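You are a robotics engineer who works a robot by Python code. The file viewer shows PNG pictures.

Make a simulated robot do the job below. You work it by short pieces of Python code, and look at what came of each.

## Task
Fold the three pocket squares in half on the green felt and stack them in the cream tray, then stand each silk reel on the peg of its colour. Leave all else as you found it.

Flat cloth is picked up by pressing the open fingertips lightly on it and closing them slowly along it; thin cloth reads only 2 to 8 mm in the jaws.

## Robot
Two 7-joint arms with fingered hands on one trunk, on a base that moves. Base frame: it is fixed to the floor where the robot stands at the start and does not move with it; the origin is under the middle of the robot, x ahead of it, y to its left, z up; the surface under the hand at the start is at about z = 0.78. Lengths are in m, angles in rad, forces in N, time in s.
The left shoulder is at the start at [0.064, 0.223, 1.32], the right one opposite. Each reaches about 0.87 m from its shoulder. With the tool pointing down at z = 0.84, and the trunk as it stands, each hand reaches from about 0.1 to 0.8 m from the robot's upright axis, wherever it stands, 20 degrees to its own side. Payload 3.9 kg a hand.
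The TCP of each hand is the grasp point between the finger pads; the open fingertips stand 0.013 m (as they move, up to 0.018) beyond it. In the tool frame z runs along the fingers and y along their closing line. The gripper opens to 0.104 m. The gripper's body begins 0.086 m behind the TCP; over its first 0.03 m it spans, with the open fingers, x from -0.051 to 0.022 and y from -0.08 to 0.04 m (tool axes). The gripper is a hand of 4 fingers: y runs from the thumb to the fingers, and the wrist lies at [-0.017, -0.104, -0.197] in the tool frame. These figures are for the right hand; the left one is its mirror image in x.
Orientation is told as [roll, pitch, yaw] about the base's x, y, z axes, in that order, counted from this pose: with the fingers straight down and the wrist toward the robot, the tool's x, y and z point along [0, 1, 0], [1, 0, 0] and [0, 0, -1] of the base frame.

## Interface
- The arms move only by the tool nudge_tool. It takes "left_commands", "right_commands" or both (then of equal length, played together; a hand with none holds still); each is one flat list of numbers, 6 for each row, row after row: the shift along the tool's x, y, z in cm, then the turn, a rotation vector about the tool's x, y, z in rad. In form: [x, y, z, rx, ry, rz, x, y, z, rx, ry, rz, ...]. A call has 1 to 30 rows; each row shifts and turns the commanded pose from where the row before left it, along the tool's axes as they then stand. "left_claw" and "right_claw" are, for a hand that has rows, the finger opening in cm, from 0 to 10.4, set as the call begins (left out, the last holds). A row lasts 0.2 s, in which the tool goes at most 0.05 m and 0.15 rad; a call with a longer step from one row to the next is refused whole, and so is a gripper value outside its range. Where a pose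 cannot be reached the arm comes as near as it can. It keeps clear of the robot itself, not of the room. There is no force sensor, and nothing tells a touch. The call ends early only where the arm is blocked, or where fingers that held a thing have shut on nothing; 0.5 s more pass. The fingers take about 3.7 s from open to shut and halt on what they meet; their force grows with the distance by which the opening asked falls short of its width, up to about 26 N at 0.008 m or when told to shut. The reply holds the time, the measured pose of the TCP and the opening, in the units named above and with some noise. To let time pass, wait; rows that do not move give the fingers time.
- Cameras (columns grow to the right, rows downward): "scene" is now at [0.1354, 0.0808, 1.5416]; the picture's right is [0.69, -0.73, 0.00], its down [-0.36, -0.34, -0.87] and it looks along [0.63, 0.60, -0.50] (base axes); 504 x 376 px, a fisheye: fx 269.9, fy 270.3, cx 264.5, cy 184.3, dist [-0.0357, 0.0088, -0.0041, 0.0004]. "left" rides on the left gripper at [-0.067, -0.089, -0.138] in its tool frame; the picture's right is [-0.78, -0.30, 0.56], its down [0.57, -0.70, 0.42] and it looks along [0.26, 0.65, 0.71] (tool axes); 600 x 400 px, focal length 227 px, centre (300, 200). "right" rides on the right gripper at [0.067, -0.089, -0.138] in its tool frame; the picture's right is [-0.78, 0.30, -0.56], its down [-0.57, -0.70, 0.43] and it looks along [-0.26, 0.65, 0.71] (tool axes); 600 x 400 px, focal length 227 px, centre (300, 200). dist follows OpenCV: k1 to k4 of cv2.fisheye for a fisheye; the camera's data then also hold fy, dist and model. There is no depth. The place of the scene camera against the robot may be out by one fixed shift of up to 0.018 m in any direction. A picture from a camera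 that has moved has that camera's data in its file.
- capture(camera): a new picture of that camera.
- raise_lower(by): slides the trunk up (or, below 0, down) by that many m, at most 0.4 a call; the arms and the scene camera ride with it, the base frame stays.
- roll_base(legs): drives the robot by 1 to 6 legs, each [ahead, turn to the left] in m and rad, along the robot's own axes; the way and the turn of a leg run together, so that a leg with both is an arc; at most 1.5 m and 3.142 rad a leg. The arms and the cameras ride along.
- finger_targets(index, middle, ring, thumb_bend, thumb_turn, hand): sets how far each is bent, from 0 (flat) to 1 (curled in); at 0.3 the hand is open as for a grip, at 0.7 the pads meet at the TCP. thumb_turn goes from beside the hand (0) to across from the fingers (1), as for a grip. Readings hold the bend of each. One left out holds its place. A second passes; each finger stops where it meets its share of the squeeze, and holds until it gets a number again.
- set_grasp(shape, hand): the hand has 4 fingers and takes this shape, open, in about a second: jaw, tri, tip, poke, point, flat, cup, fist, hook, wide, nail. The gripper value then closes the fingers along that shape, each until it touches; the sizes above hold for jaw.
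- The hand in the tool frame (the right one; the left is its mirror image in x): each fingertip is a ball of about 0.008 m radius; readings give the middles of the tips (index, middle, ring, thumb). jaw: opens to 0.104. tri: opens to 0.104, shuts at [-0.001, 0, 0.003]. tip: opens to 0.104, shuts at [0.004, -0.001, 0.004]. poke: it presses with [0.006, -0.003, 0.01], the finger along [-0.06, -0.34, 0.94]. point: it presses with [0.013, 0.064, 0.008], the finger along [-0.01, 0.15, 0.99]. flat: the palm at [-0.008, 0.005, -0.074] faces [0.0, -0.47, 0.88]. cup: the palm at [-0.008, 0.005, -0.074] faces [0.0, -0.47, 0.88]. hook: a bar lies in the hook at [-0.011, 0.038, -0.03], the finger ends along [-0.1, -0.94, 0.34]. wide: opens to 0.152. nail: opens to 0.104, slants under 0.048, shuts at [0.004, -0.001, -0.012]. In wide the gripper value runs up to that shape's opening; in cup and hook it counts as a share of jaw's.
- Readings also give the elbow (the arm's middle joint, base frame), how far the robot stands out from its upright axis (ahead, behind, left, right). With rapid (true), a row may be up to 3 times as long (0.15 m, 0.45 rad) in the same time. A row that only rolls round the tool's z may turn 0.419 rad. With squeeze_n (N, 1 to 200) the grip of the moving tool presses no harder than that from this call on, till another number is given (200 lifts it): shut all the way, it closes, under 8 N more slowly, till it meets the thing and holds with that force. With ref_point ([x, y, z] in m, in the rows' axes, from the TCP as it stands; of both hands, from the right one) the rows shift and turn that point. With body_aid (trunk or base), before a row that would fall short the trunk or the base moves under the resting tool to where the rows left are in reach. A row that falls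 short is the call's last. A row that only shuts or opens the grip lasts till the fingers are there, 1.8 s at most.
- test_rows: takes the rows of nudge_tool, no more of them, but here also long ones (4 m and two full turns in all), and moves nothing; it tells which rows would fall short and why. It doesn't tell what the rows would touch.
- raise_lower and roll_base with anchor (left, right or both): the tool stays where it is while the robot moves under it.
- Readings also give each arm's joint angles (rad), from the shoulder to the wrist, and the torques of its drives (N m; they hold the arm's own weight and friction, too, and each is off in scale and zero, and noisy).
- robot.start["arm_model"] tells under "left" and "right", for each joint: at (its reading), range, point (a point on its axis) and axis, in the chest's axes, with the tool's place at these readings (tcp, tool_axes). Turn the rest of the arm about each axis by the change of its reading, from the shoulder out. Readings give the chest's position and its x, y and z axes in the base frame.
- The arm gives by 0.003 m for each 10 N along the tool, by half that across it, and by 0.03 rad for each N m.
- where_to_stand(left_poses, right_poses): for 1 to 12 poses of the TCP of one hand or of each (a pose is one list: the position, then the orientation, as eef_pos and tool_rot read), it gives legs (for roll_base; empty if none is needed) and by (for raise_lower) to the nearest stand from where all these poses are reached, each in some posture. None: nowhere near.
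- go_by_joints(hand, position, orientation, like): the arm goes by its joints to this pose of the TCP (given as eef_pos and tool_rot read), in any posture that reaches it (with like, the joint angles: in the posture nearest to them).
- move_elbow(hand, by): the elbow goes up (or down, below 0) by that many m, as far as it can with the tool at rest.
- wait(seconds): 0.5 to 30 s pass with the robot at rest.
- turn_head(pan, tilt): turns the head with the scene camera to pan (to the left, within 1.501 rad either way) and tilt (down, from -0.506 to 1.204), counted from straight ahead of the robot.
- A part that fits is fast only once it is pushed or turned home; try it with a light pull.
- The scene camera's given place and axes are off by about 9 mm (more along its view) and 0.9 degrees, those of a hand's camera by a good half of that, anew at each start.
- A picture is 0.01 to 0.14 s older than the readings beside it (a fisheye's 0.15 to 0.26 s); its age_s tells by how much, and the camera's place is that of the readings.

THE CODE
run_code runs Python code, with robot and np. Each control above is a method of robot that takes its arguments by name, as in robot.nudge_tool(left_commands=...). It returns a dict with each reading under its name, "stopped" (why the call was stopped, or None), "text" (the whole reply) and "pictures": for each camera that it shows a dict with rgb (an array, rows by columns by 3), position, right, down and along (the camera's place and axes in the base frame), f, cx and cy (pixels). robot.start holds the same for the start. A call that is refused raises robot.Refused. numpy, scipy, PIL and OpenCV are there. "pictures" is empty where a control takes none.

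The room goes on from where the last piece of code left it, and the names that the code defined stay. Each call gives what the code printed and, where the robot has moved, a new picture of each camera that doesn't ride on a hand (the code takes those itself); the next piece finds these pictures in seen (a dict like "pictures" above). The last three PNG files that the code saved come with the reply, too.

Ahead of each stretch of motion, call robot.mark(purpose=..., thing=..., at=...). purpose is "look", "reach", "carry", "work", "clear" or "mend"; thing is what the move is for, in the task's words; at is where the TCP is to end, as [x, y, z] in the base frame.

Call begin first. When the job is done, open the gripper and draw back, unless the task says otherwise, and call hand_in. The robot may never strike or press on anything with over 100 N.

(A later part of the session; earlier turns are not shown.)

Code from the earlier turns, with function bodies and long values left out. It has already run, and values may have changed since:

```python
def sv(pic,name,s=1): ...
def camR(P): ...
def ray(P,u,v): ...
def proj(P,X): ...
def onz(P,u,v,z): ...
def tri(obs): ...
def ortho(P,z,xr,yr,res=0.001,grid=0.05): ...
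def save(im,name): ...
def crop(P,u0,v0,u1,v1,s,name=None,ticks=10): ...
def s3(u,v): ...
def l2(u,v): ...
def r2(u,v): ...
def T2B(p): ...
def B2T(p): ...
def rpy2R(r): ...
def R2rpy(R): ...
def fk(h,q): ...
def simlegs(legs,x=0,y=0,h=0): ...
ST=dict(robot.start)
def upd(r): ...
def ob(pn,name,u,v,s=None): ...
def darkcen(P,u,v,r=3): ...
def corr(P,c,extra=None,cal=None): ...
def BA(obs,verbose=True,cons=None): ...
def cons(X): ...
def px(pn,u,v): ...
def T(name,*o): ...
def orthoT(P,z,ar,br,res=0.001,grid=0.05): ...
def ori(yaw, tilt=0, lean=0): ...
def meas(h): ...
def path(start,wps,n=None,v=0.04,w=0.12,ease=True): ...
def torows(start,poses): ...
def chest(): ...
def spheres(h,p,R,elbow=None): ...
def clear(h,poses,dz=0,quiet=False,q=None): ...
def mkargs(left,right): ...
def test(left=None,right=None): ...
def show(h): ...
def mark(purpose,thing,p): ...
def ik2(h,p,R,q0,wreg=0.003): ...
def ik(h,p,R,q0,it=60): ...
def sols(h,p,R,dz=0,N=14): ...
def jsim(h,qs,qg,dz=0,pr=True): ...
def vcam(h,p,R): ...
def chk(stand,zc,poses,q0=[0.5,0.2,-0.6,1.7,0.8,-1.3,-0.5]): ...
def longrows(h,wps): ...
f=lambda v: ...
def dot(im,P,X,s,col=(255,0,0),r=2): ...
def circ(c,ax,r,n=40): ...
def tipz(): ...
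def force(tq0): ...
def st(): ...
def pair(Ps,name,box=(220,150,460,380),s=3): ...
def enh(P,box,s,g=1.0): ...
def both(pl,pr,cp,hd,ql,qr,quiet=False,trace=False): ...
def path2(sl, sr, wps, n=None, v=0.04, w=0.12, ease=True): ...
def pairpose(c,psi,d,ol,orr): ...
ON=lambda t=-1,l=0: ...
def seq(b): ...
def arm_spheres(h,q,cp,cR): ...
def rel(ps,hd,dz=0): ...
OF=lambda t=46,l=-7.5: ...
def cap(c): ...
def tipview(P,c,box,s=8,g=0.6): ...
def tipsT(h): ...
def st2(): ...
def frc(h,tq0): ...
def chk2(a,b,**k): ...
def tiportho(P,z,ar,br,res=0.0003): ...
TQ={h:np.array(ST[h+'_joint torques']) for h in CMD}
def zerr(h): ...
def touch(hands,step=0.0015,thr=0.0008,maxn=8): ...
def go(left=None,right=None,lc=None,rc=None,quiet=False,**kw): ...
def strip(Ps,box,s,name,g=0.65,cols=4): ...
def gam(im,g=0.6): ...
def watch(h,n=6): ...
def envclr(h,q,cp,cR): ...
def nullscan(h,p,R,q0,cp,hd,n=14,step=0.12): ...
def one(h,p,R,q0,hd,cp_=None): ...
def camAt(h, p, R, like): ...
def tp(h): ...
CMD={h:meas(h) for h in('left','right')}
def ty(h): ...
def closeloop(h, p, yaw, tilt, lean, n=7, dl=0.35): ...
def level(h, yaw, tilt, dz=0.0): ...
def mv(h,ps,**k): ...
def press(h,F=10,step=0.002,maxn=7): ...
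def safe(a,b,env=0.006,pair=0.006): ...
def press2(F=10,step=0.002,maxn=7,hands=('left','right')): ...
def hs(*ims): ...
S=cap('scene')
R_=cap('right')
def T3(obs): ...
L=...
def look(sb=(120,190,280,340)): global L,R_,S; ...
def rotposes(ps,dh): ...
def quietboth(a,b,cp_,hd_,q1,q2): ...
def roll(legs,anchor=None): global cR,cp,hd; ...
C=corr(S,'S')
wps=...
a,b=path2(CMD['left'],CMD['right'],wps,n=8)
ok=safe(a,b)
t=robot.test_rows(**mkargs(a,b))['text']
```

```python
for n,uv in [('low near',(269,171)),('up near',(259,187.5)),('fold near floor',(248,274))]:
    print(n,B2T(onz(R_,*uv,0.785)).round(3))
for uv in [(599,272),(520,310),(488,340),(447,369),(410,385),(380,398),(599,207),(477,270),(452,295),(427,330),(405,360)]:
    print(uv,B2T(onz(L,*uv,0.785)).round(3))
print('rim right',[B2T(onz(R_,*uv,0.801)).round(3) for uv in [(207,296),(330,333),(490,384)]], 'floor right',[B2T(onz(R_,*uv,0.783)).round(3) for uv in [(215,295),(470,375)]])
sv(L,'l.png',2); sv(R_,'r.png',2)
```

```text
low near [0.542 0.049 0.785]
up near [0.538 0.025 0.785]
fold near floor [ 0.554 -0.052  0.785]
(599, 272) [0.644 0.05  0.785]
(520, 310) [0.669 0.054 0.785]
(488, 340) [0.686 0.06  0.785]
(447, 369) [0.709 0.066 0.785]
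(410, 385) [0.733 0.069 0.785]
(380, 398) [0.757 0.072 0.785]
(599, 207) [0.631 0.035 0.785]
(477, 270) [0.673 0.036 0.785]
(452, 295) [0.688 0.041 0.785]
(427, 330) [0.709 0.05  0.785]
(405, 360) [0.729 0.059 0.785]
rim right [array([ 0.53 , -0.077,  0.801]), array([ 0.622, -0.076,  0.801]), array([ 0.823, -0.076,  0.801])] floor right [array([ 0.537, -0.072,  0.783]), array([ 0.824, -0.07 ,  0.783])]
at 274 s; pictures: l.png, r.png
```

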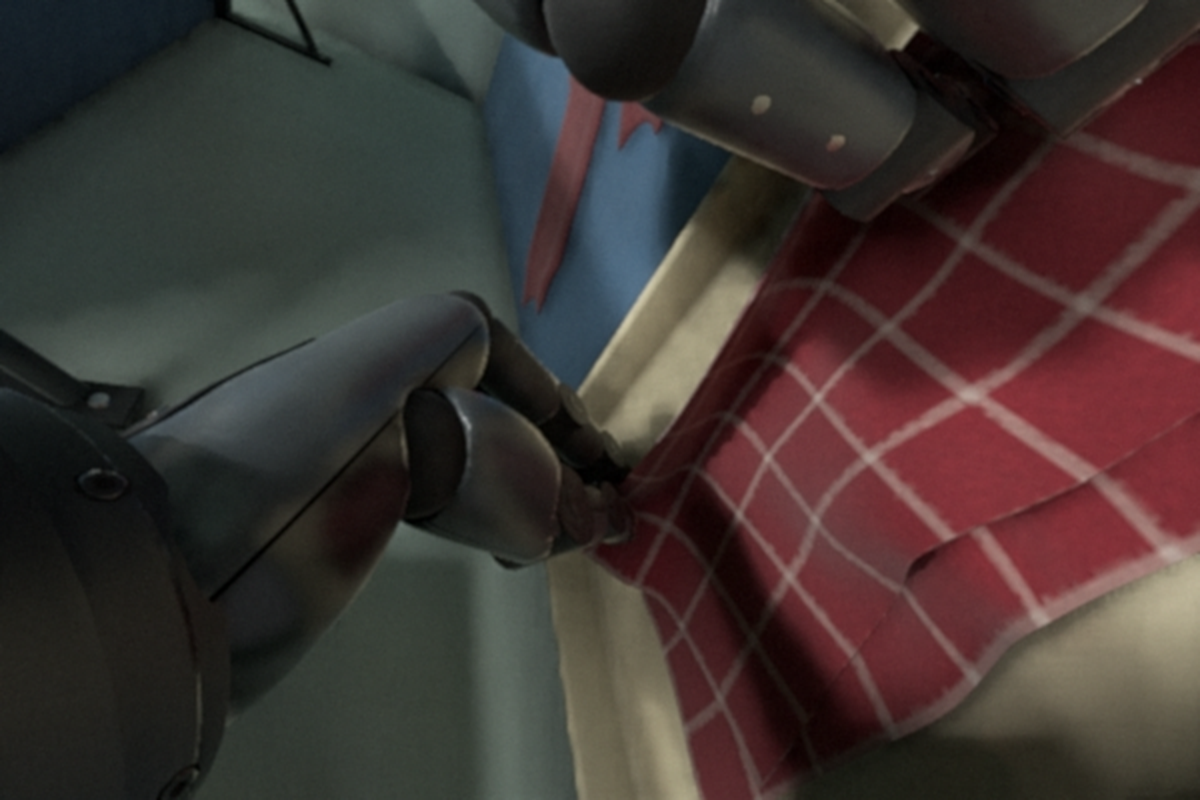

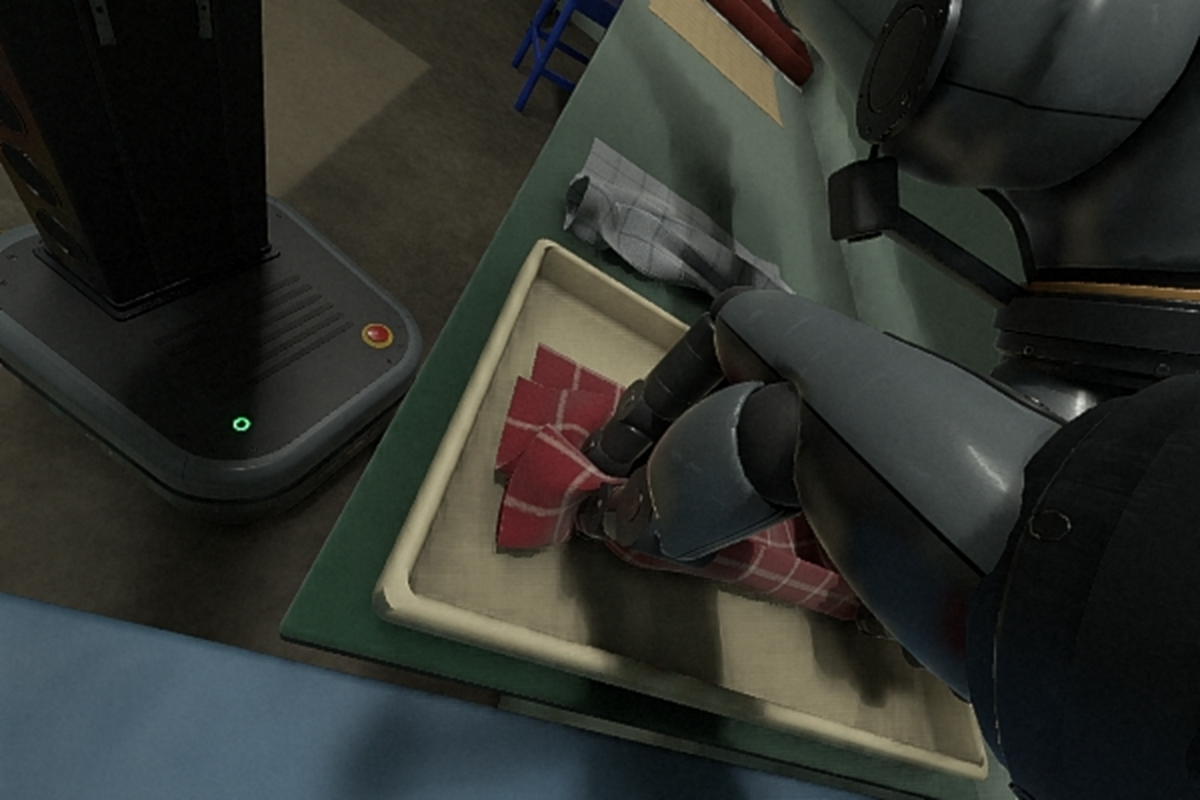

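```python
wps=[((np.array([0.760,-0.028,0.813]),ori(-84,27,0)),(np.array([0.582,-0.030,0.813]),ori(82,-3,0)))]
a,b=path2(CMD['left'],CMD['right'],wps,n=4,ease=False)
wps2=[((np.array([0.757,-0.030,0.835]),ori(-84,31,0)),(np.array([0.582,-0.032,0.838]),ori(80,-3,0))),
      ((np.array([0.755,-0.028,0.855]),ori(-84,35,0)),(np.array([0.582,-0.030,0.860]),ori(78,-3,0)))]
a2,b2=path2(a[-1],b[-1],wps2,n=4)
a=a+[a[-1]]+a2; b=b+[b[-1]]+b2
ok=safe(a,b); print(ok); t=robot.test_rows(**mkargs(a,b))['text']; print(t[:100])
if ok and t.startswith('every'):
    mark('clear','red pocket square',wps2[-1][1][0])
    go(a,b,lc=3.4,rc=3.4); look((250,150,450,340))
```

```text
{'env': (0.021, 6, 'left', 'wrist', 'shelf'), 'pair': (0.027, 6, 'cam', 'kn'), 'ik': (0.0001, 0, 'right'), 'marg': (0.57, 0, 'right', 3), 'swmin': (0.424, 8, 'right'), 'swmax': (0.537, 4, 'left')} 
   ql [ 0.83  0.19 -1.05  1.5   0.17 -1.02  0.05] qr [ 1.36  1.44 -1.81  1.76 -0.69  0.92  1.54]
True
every row is in reach
left fingertips at the last pose, as now bent (base frame): [[0.737, 0.158, 0.
left t 276.5 pos [ 0.7554 -0.0273  0.8556] err [0.0004 0.0007 0.0006] rot [-0.002 -0.    -0.004] w 0.0352 tq [15.34, -2.4, 6.06, 4.85, -1.25, 0.53, 0.1]
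right t 276.5 pos [ 0.5817 -0.0293  0.8608] err [-0.0003  0.0007  0.0008] rot [ 0.003 -0.    -0.004] w 0.0344 tq [13.78, 2.87, 7.67, -2.05, 1.18, 0.28, -0.11]
at 276 s; pictures: scene, r.png, l.png, s.png
```

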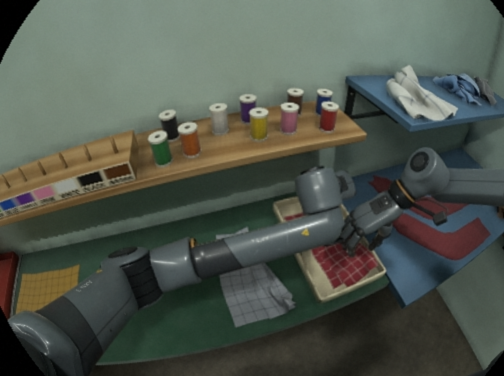

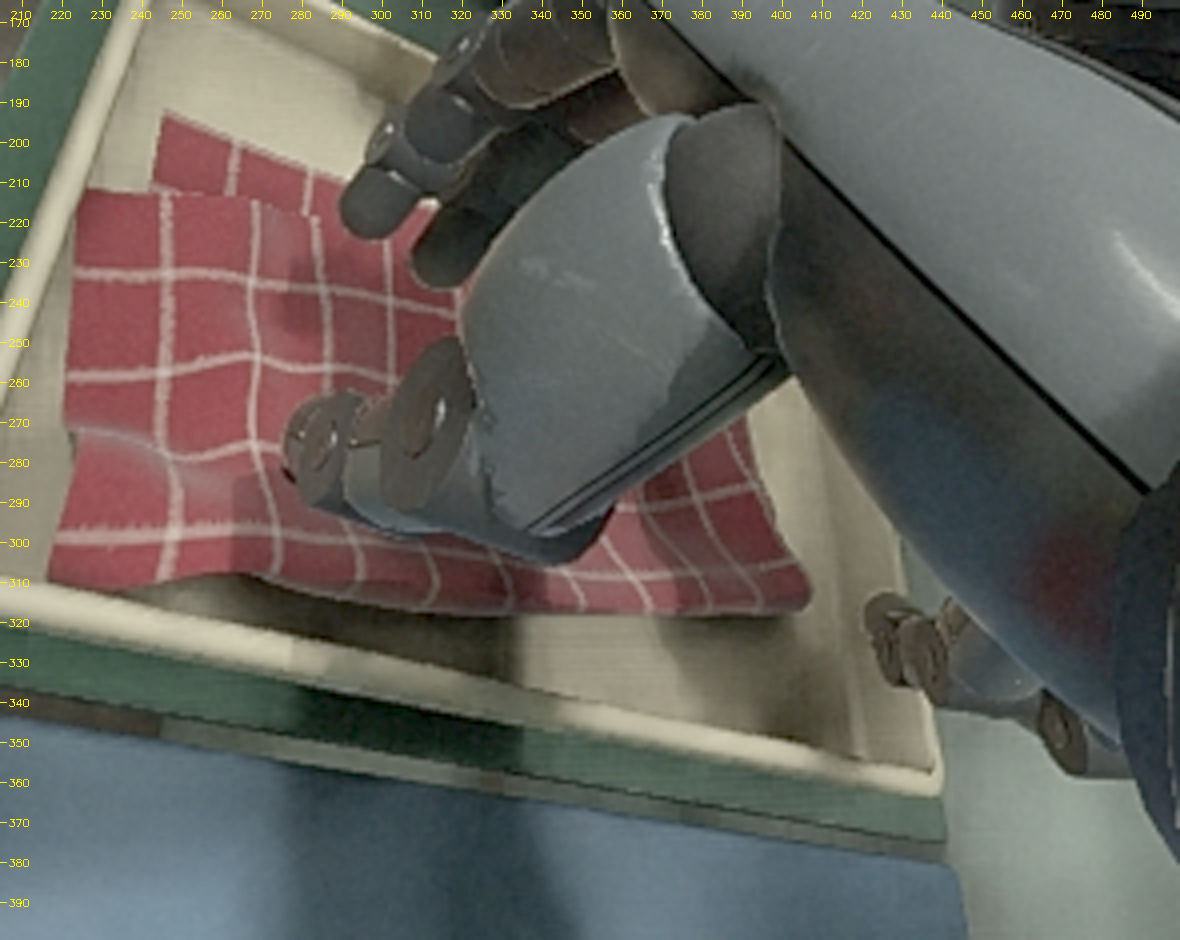

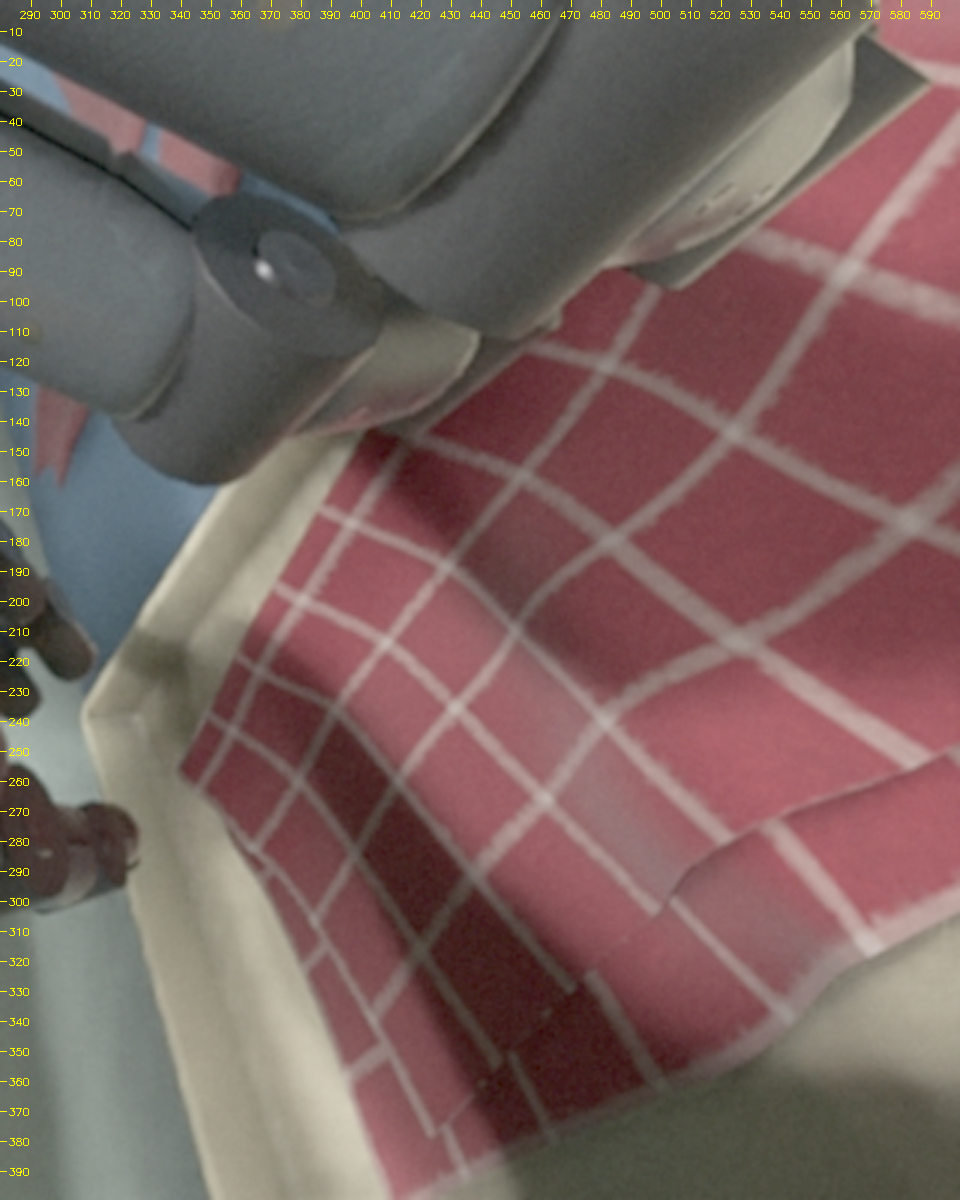

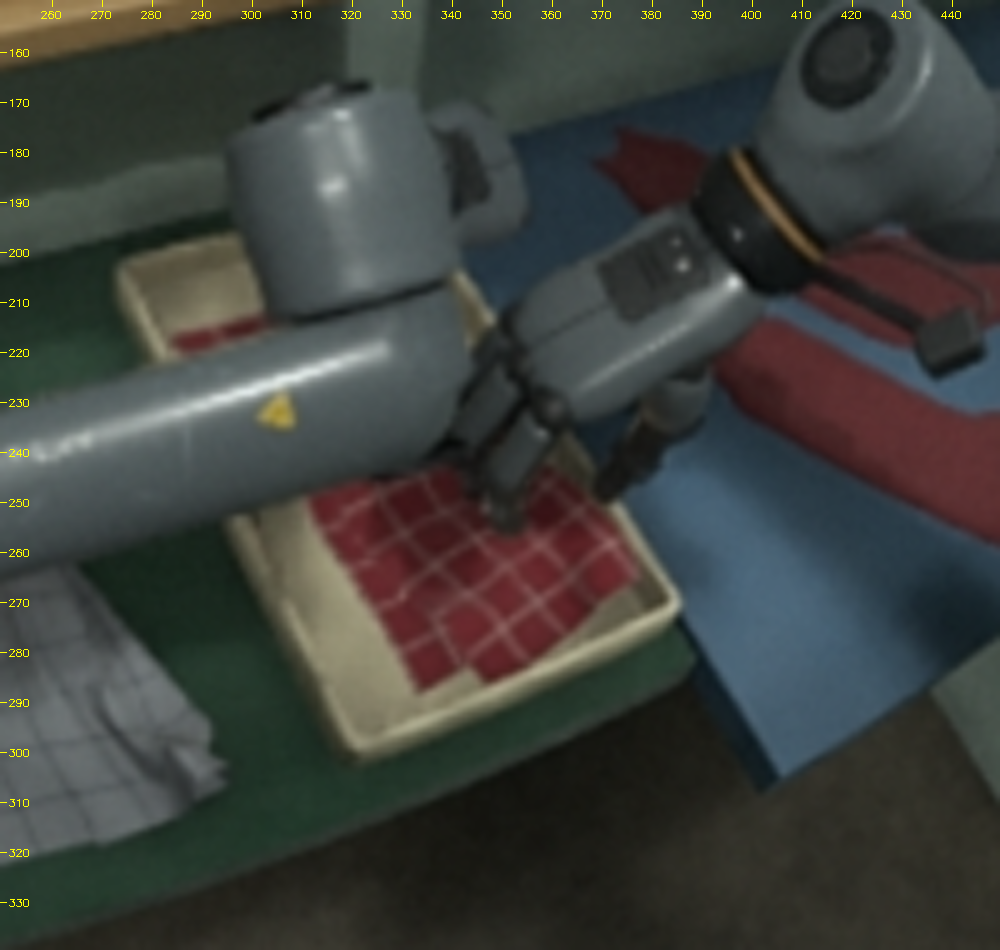

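```python
C=corr(S,'S')
print('low near',T3([(R_,246,192.5),(C,333.5,287.5)]),'up near',T3([(R_,224,211.5),(C,347,286)]),'fold near',T3([(R_,217,310),(C,378,265)]))
for n,uv in [('low near',(246,192.5)),('up near',(224,211.5)),('fold near',(217,310)),('fold far',(407,314))]:
    print(n,B2T(onz(R_,*uv,0.785)).round(3))
print('fold far',T3([(R_,407.5,314),(L,340,257)]))
a_=orthoT(R_,0.786,(0.50,0.85),(-0.11,0.11),0.0004,0.05); b_=orthoT(L,0.786,(0.50,0.85),(-0.11,0.11),0.0004,0.05); c_=orthoT(C,0.786,(0.50,0.85),(-0.11,0.11),0.0004,0.05)
save(gam(np.hstack([a_,b_,c_]),0.7),'o.png')
```

```text
low near [0.545 0.044 0.791] up near [0.533 0.012 0.792] fold near [ 0.55  -0.078  0.807]
low near [0.541 0.046 0.785]
up near [0.526 0.013 0.785]
fold near [ 0.55  -0.076  0.785]
fold far [ 0.795 -0.031  0.785]
fold far [ 0.786 -0.033  0.796]
at 276 s; pictures: o.png
```

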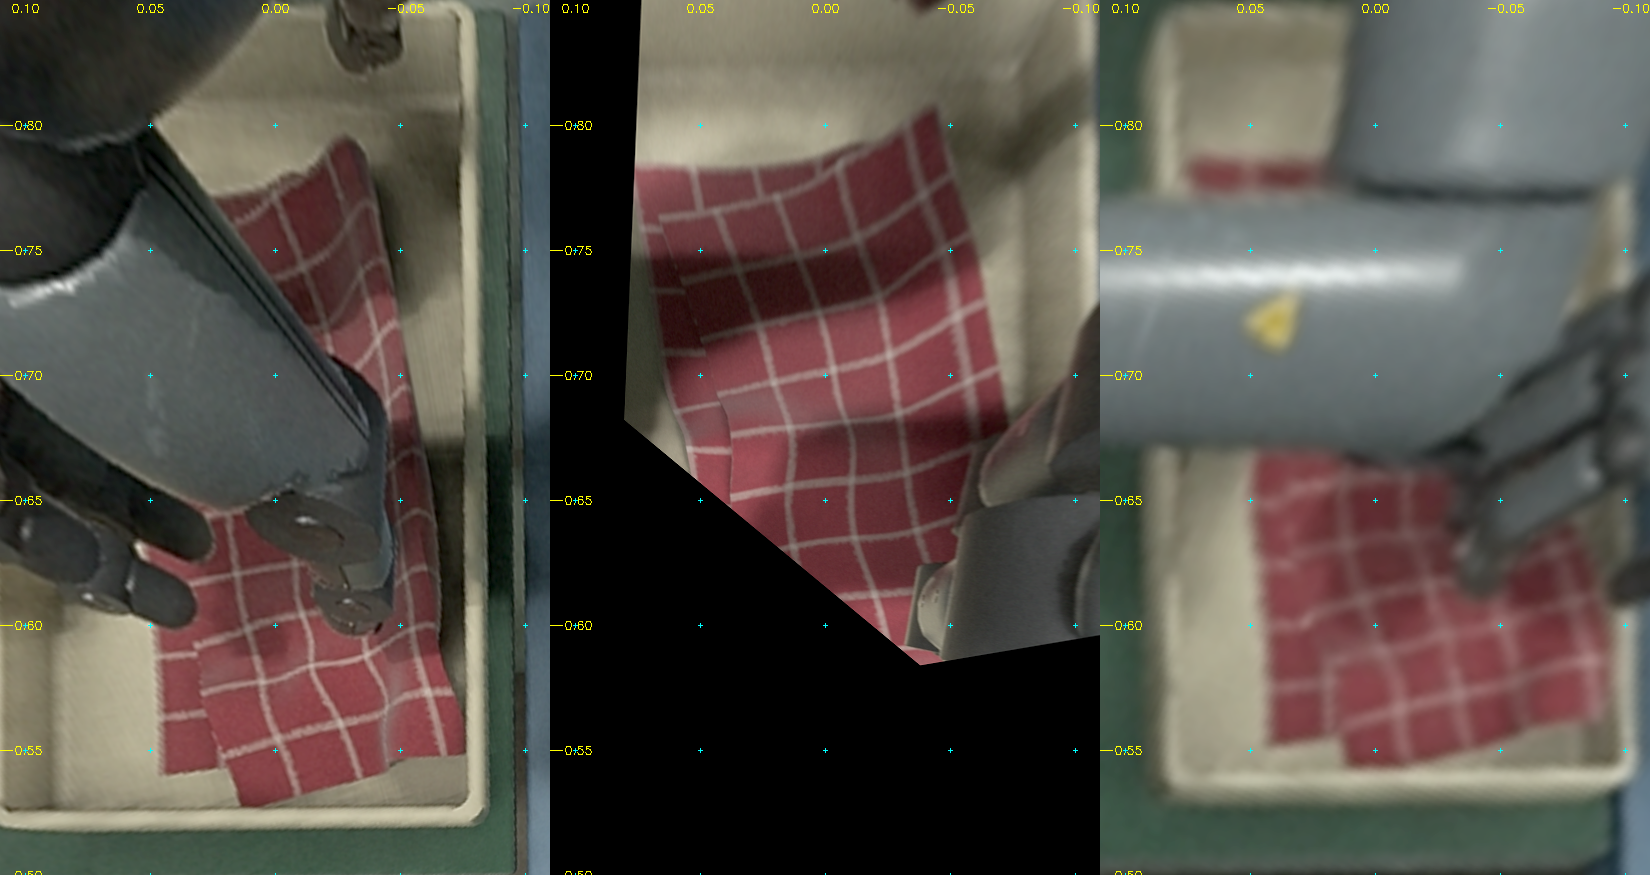

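```python
ln=level('right',80,0,0.008); print('lean',ln)
Rr=ori(80,0,ln)
tips=np.array(ST['right_fingertips']); print((Rr@tips.T).T)
wps=[((np.array([0.752,0.06,0.868]),ori(-84,37,0)),(np.array([0.570,-0.018,0.835]),ori(79,-1,ln/2))),
     ((np.array([0.750,0.17,0.865]),ori(-86,36,0)),(np.array([0.563,-0.014,0.809]),Rr))]
a,b=path2(CMD['left'],CMD['right'],wps,n=8)
ok=safe(a,b); print(ok); t=robot.test_rows(**mkargs(a,b))['text']; print(t[:100])
```

```text
lean 8.0
[[-0.0042  0.0258 -0.0077]
 [ 0.0148  0.0223 -0.0072]
 [ 0.0354  0.0184 -0.003 ]
 [-0.0047 -0.0257 -0.0002]]
{'env': (0.025, 0, 'left', 'wrist', 'shelf'), 'pair': (0.033, 0, 'palm2', 'kn'), 'ik': (0.0001, 0, 'right'), 'marg': (0.35, 7, 'left', 4), 'swmin': (0.37, 7, 'left'), 'swmax': (0.503, 0, 'left')} 
   ql [ 0.54  0.82 -0.97  2.16  0.27 -1.    0.01] qr [ 1.33  1.41 -1.85  1.86 -0.93  0.75  1.65]
True
every row is in reach
left fingertips at the last pose, as now bent (base frame): [[0.687, 0.328, 0.
at 276 s; pictures: scene
```

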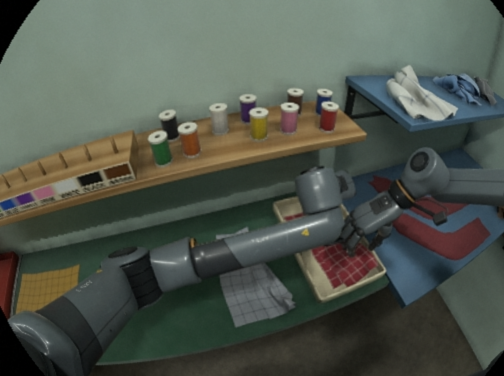

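```python
mark('reach','red pocket square',wps[-1][1][0])
go(a,b,quiet=True)
TQ['right']=np.array(ST['right_joint torques'])
touch(['right'],step=0.002,maxn=6)
look((200,200,400,340))
```

```text
right cmd 0.8070 meas 0.8075 err 0.0005 F [-2.3 -1.2  3. ] tipz [0.7999 0.8004 0.8072]
at 279 s; pictures: scene, r.png, l.png, s.png
```

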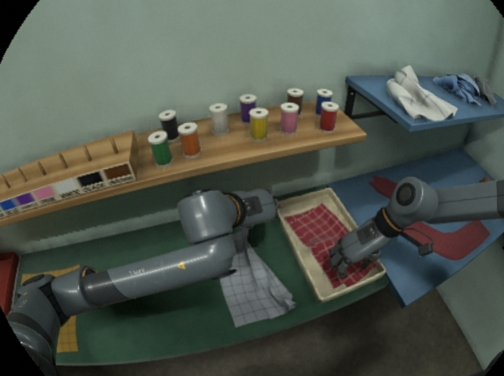

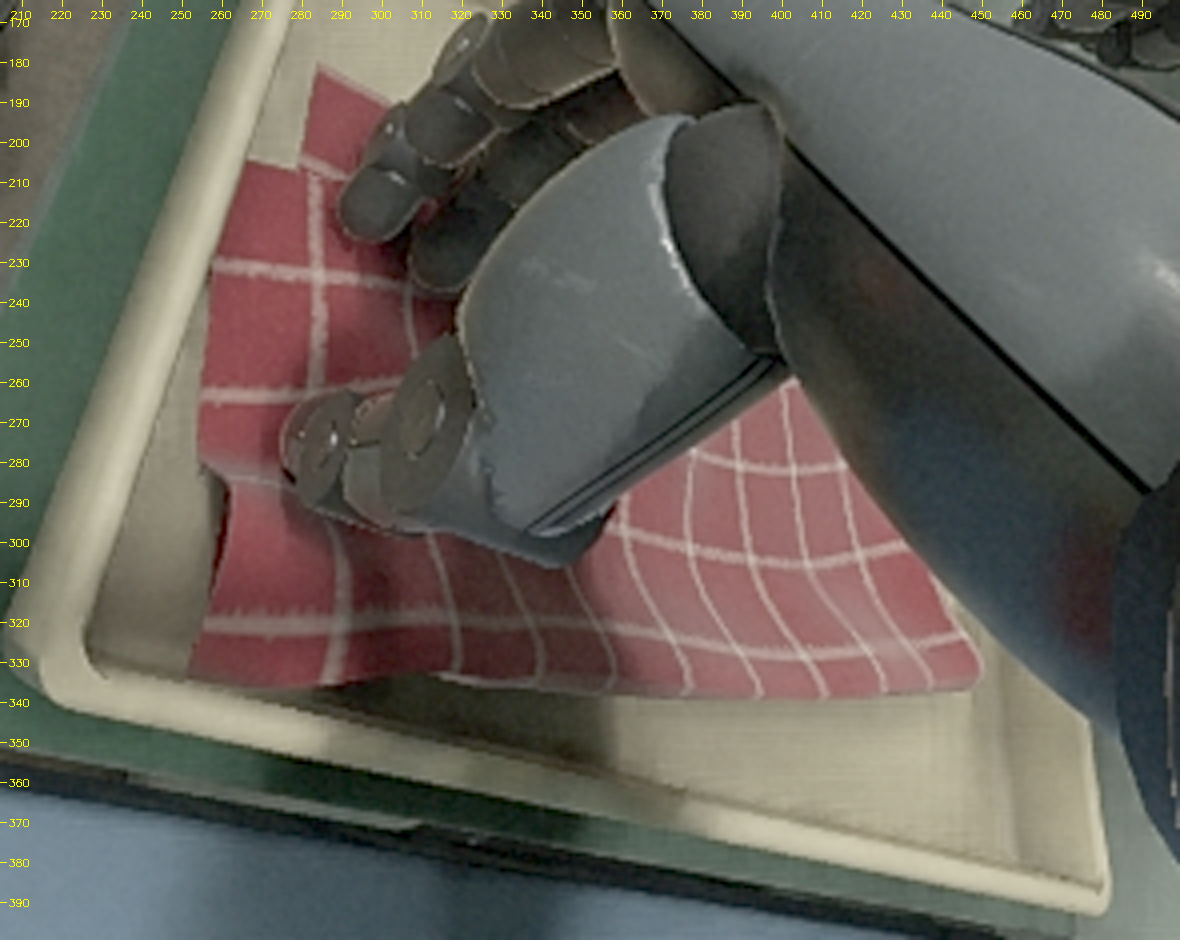

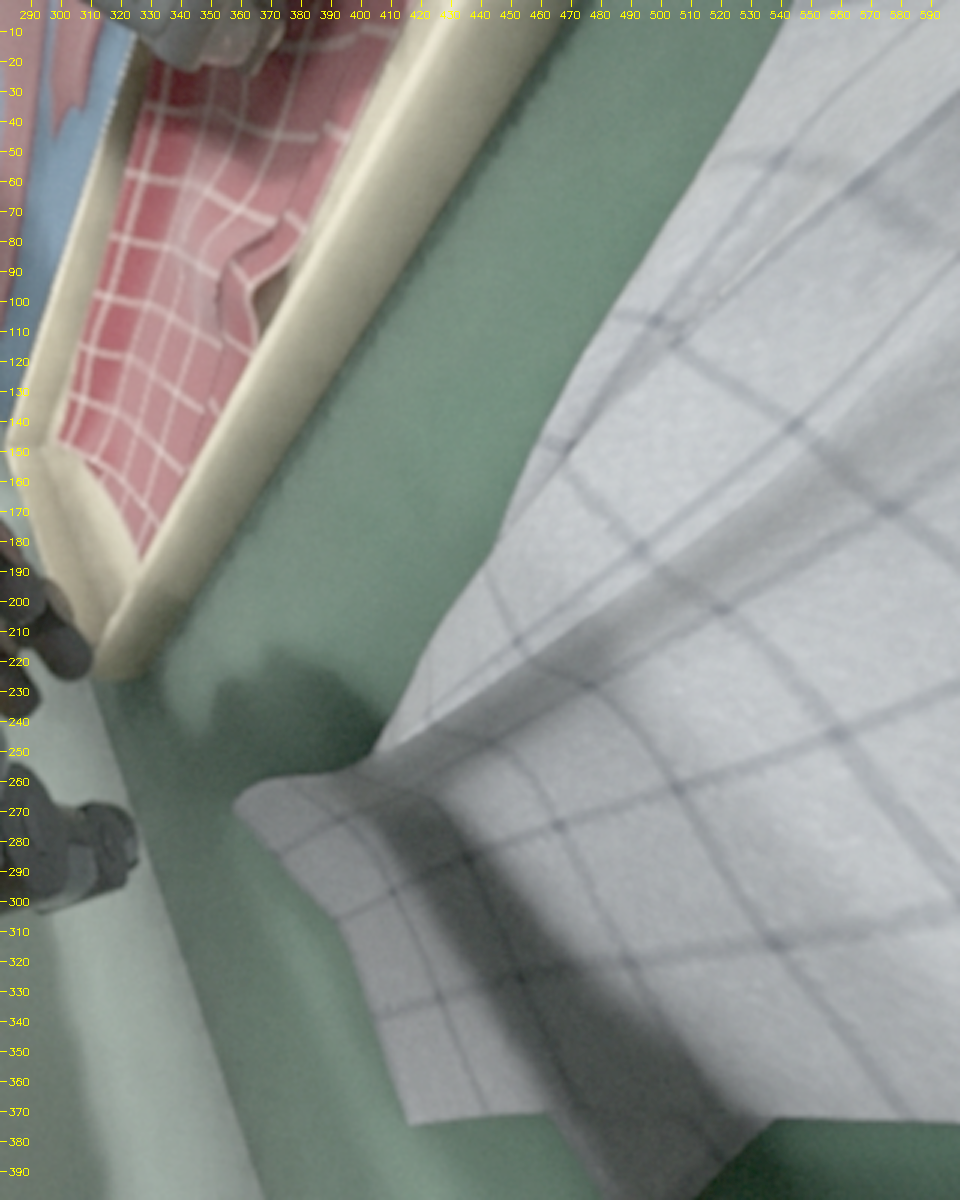

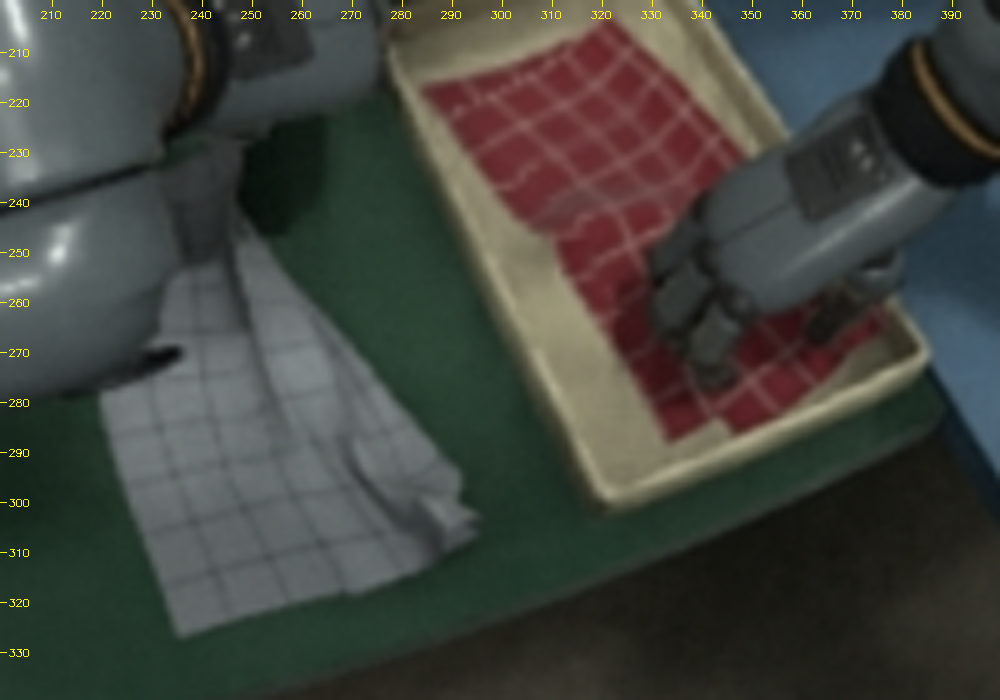

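```python
mark('work','red pocket square',[0.571,0.012,0.80])
TQ['right']=np.array(ST['right_joint torques'])
mv('right',[(CMD['right'][0]-[0,0,0.005],CMD['right'][1])]); tp('right'); print(zerr('right'))
```

```text
279.5 w 0.0344 [[0.0236, 0.0041], [0.0253, 0.004], [-0.0258, 0.0038]] z [0.797  0.7974 0.8041] F [1.  2.  3.7] p [ 0.5637 -0.0129  0.8044]
0.0023999999999999577
at 279 s; pictures: scene
```

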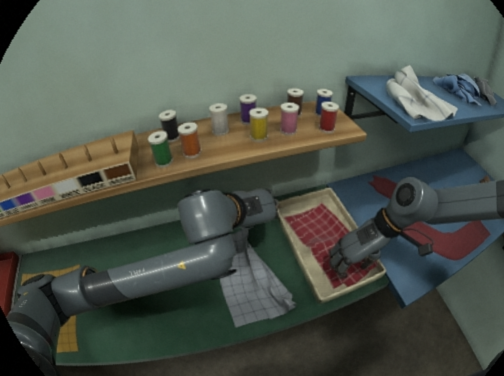

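```python
ps=path(CMD['right'],[(CMD['right'][0]+[0.002,0.016,-0.001],CMD['right'][1])],n=4)
mv('right',ps); tp('right'); look((200,200,400,340))
```

```text
280.7 w 0.0344 [[0.0224, 0.0033], [0.0253, 0.004], [-0.0258, 0.0038]] z [0.7973 0.7968 0.8035] F [ 1.4 -1.7  3.4] p [0.5656 0.0017 0.8038]
at 281 s; pictures: scene, r.png, l.png, s.png
```

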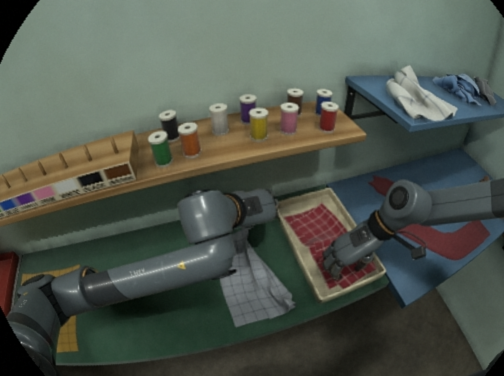

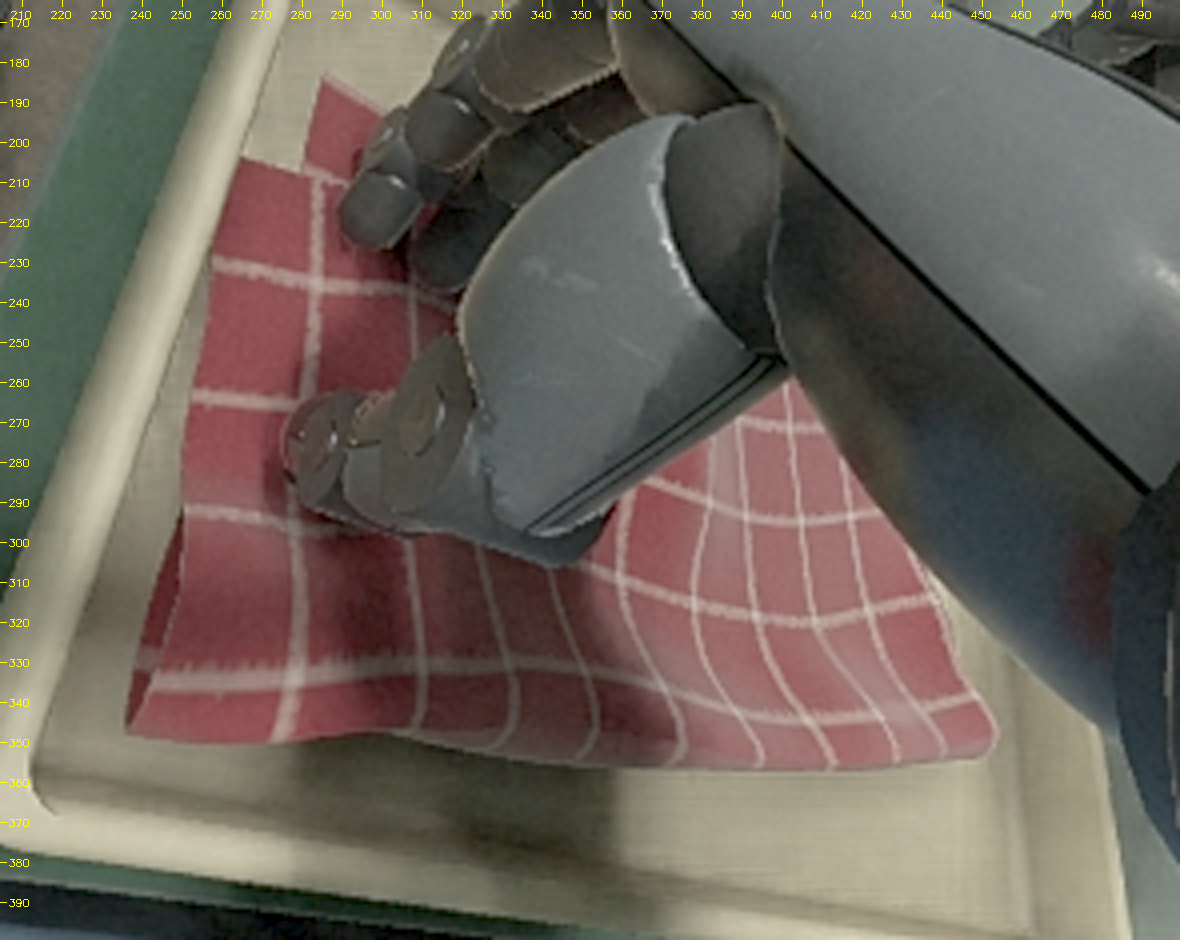

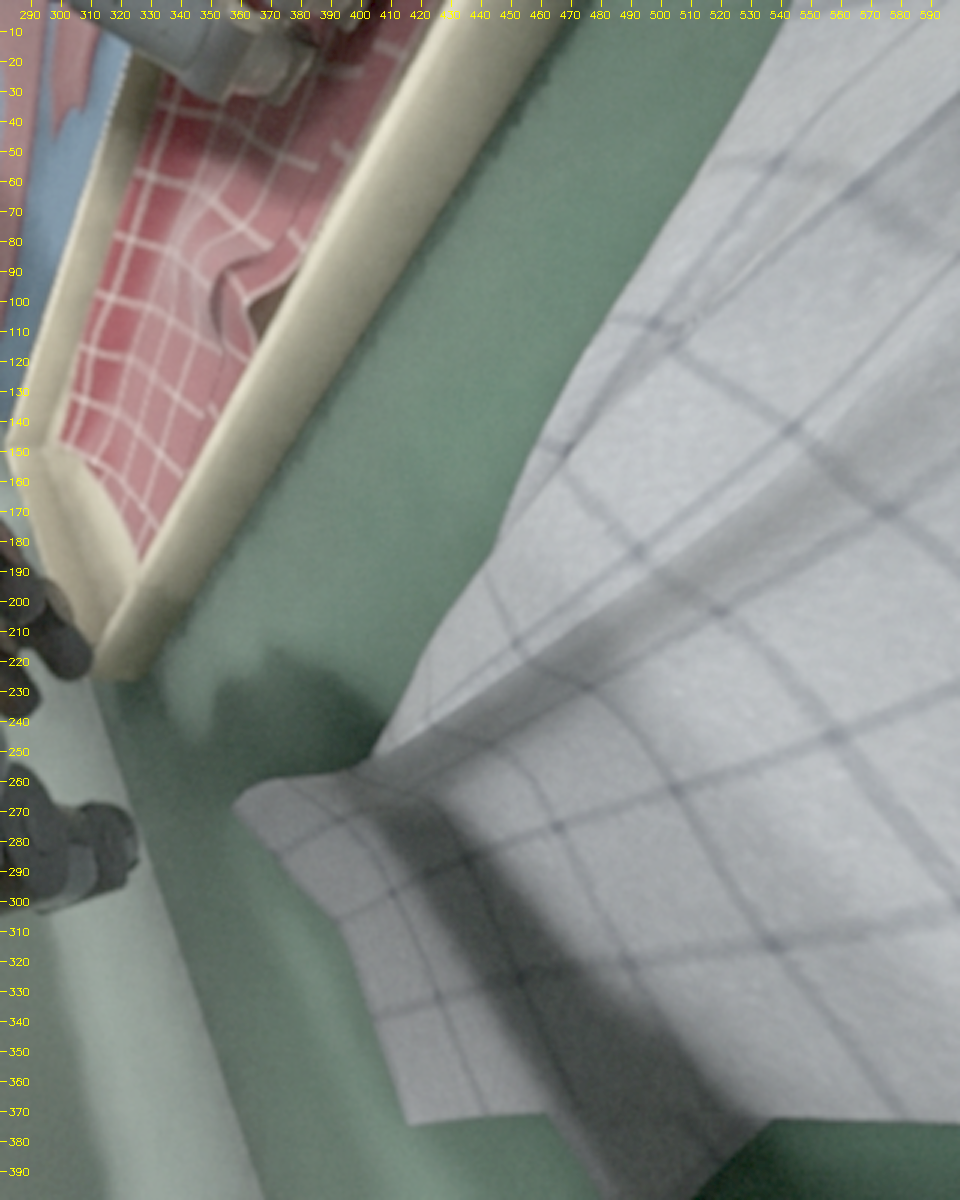

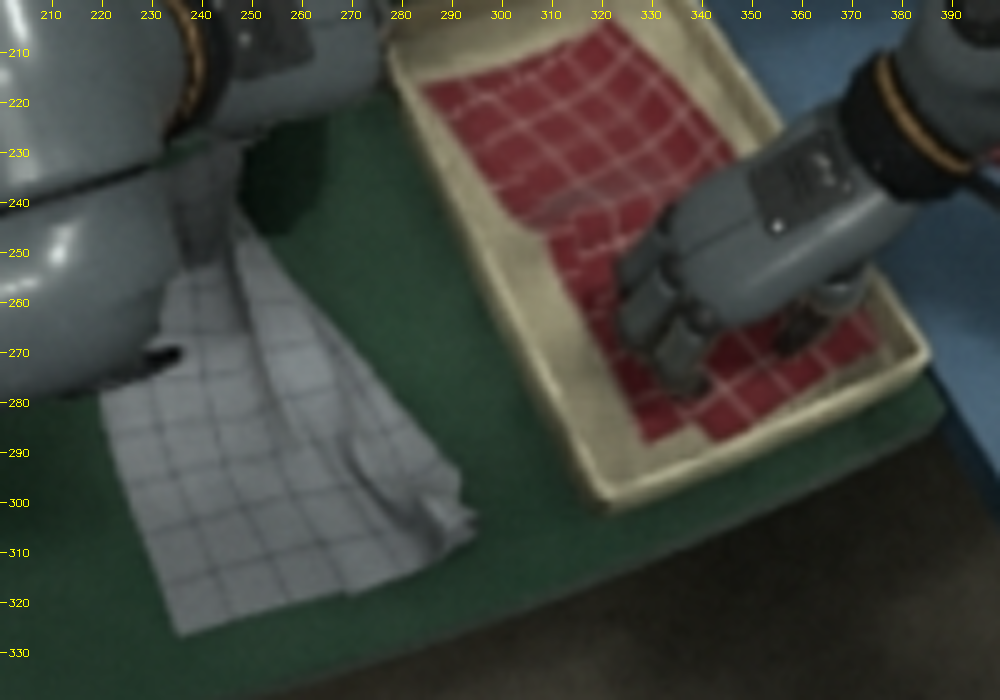

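```python
C=corr(S,'S')
print('red low near',B2T(onz(R_,286,183,0.785)).round(3),'up near',B2T(onz(R_,265,204,0.787)).round(3))
a_=orthoT(C,0.782,(0.49,0.82),(0.10,0.33),0.0004,0.05); b_=orthoT(L,0.782,(0.49,0.82),(0.10,0.33),0.0004,0.05); c_=orthoT(R_,0.782,(0.49,0.82),(0.10,0.33),0.0004,0.05)
save(gam(np.hstack([a_,b_,c_]),0.7),'o.png'); sv(L,'l.png',2); sv(R_,'r.png',2)
```

```text
red low near [0.545 0.058 0.785] up near [0.532 0.028 0.787]
at 281 s; pictures: o.png, l.png, r.png
```

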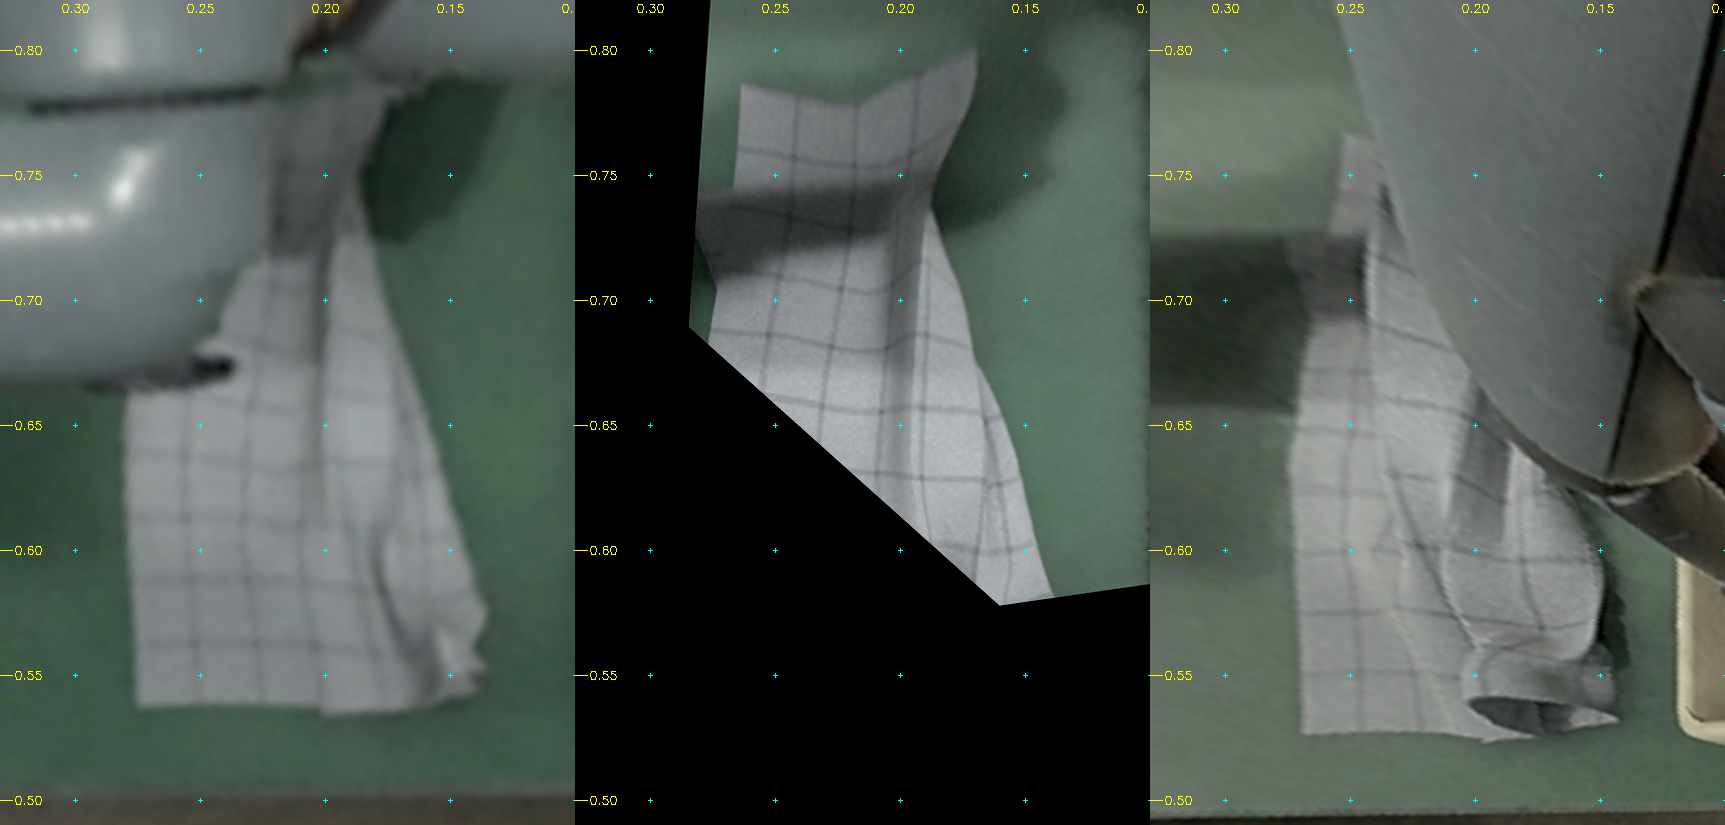

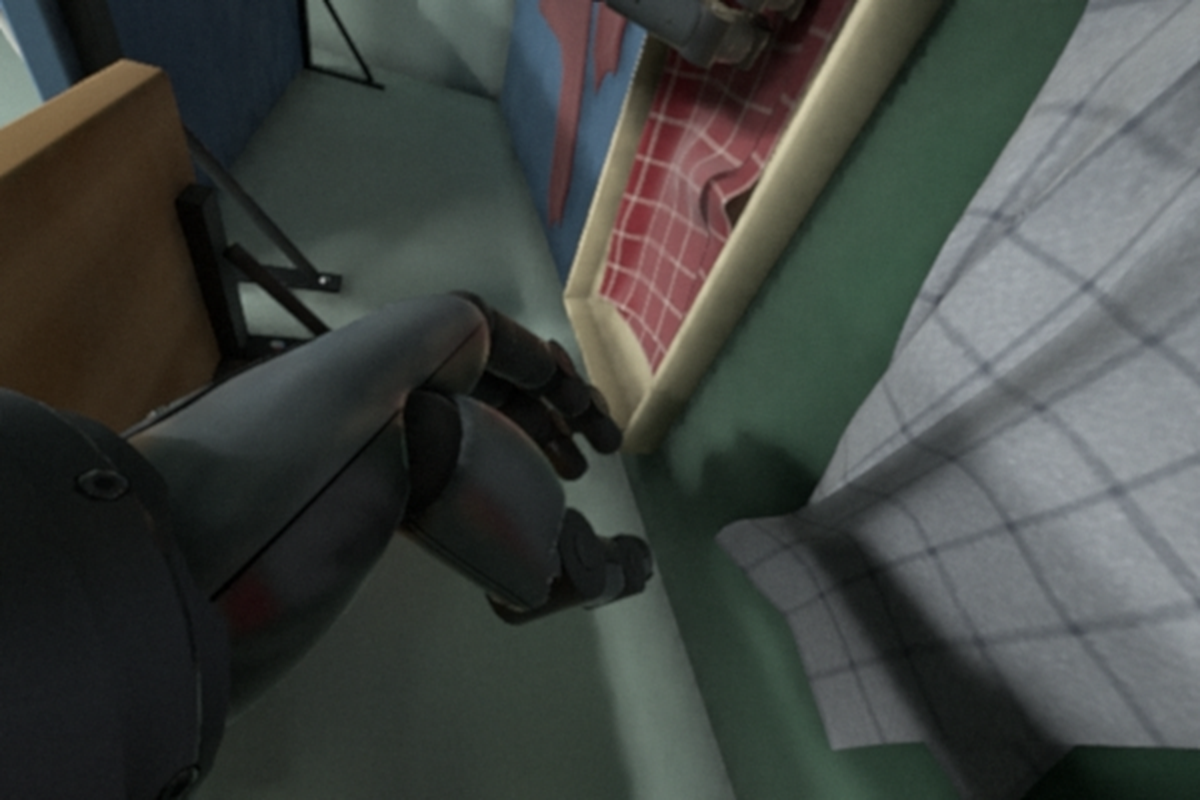

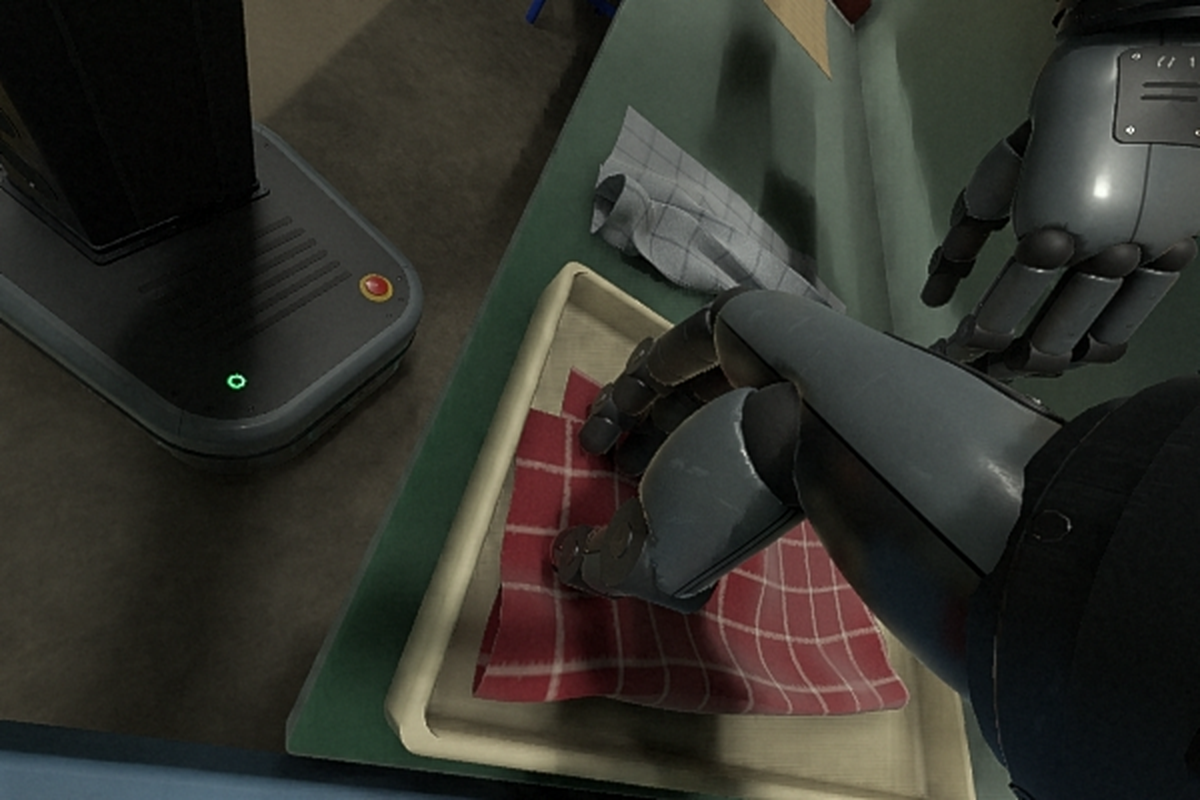

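```python
mark('work','red pocket square',[0.57,0.03,0.80])
ps=path(CMD['right'],[(CMD['right'][0]+[0.002,0.028,0.0],ori(83,0,8))],n=6)
if safe(None,ps):
    mv('right',ps); tp('right'); look((260,190,400,310))
```

```text
{'env': (0.025, 0, 'left', 'wrist', 'shelf'), 'pair': (0.1, 5, 'kn', 'kn'), 'ik': (0.0001, 1, 'right'), 'marg': (0.35, 0, 'left', 4), 'swmin': (0.371, 0, 'left'), 'swmax': (0.394, 0, 'right')} 
   ql [ 0.53  0.81 -0.95  2.16  0.27 -1.   -0.  ] qr [ 1.37  1.3  -1.88  1.87 -0.97  0.7   1.74]
282.4 w 0.0348 [[0.0247, 0.0038], [0.0253, 0.004], [-0.0258, 0.0038]] z [0.7975 0.7976 0.8046] F [ 0.9 -1.9  5.6] p [0.5681 0.029  0.8048]
at 282 s; pictures: scene, r.png, l.png, s.png
```

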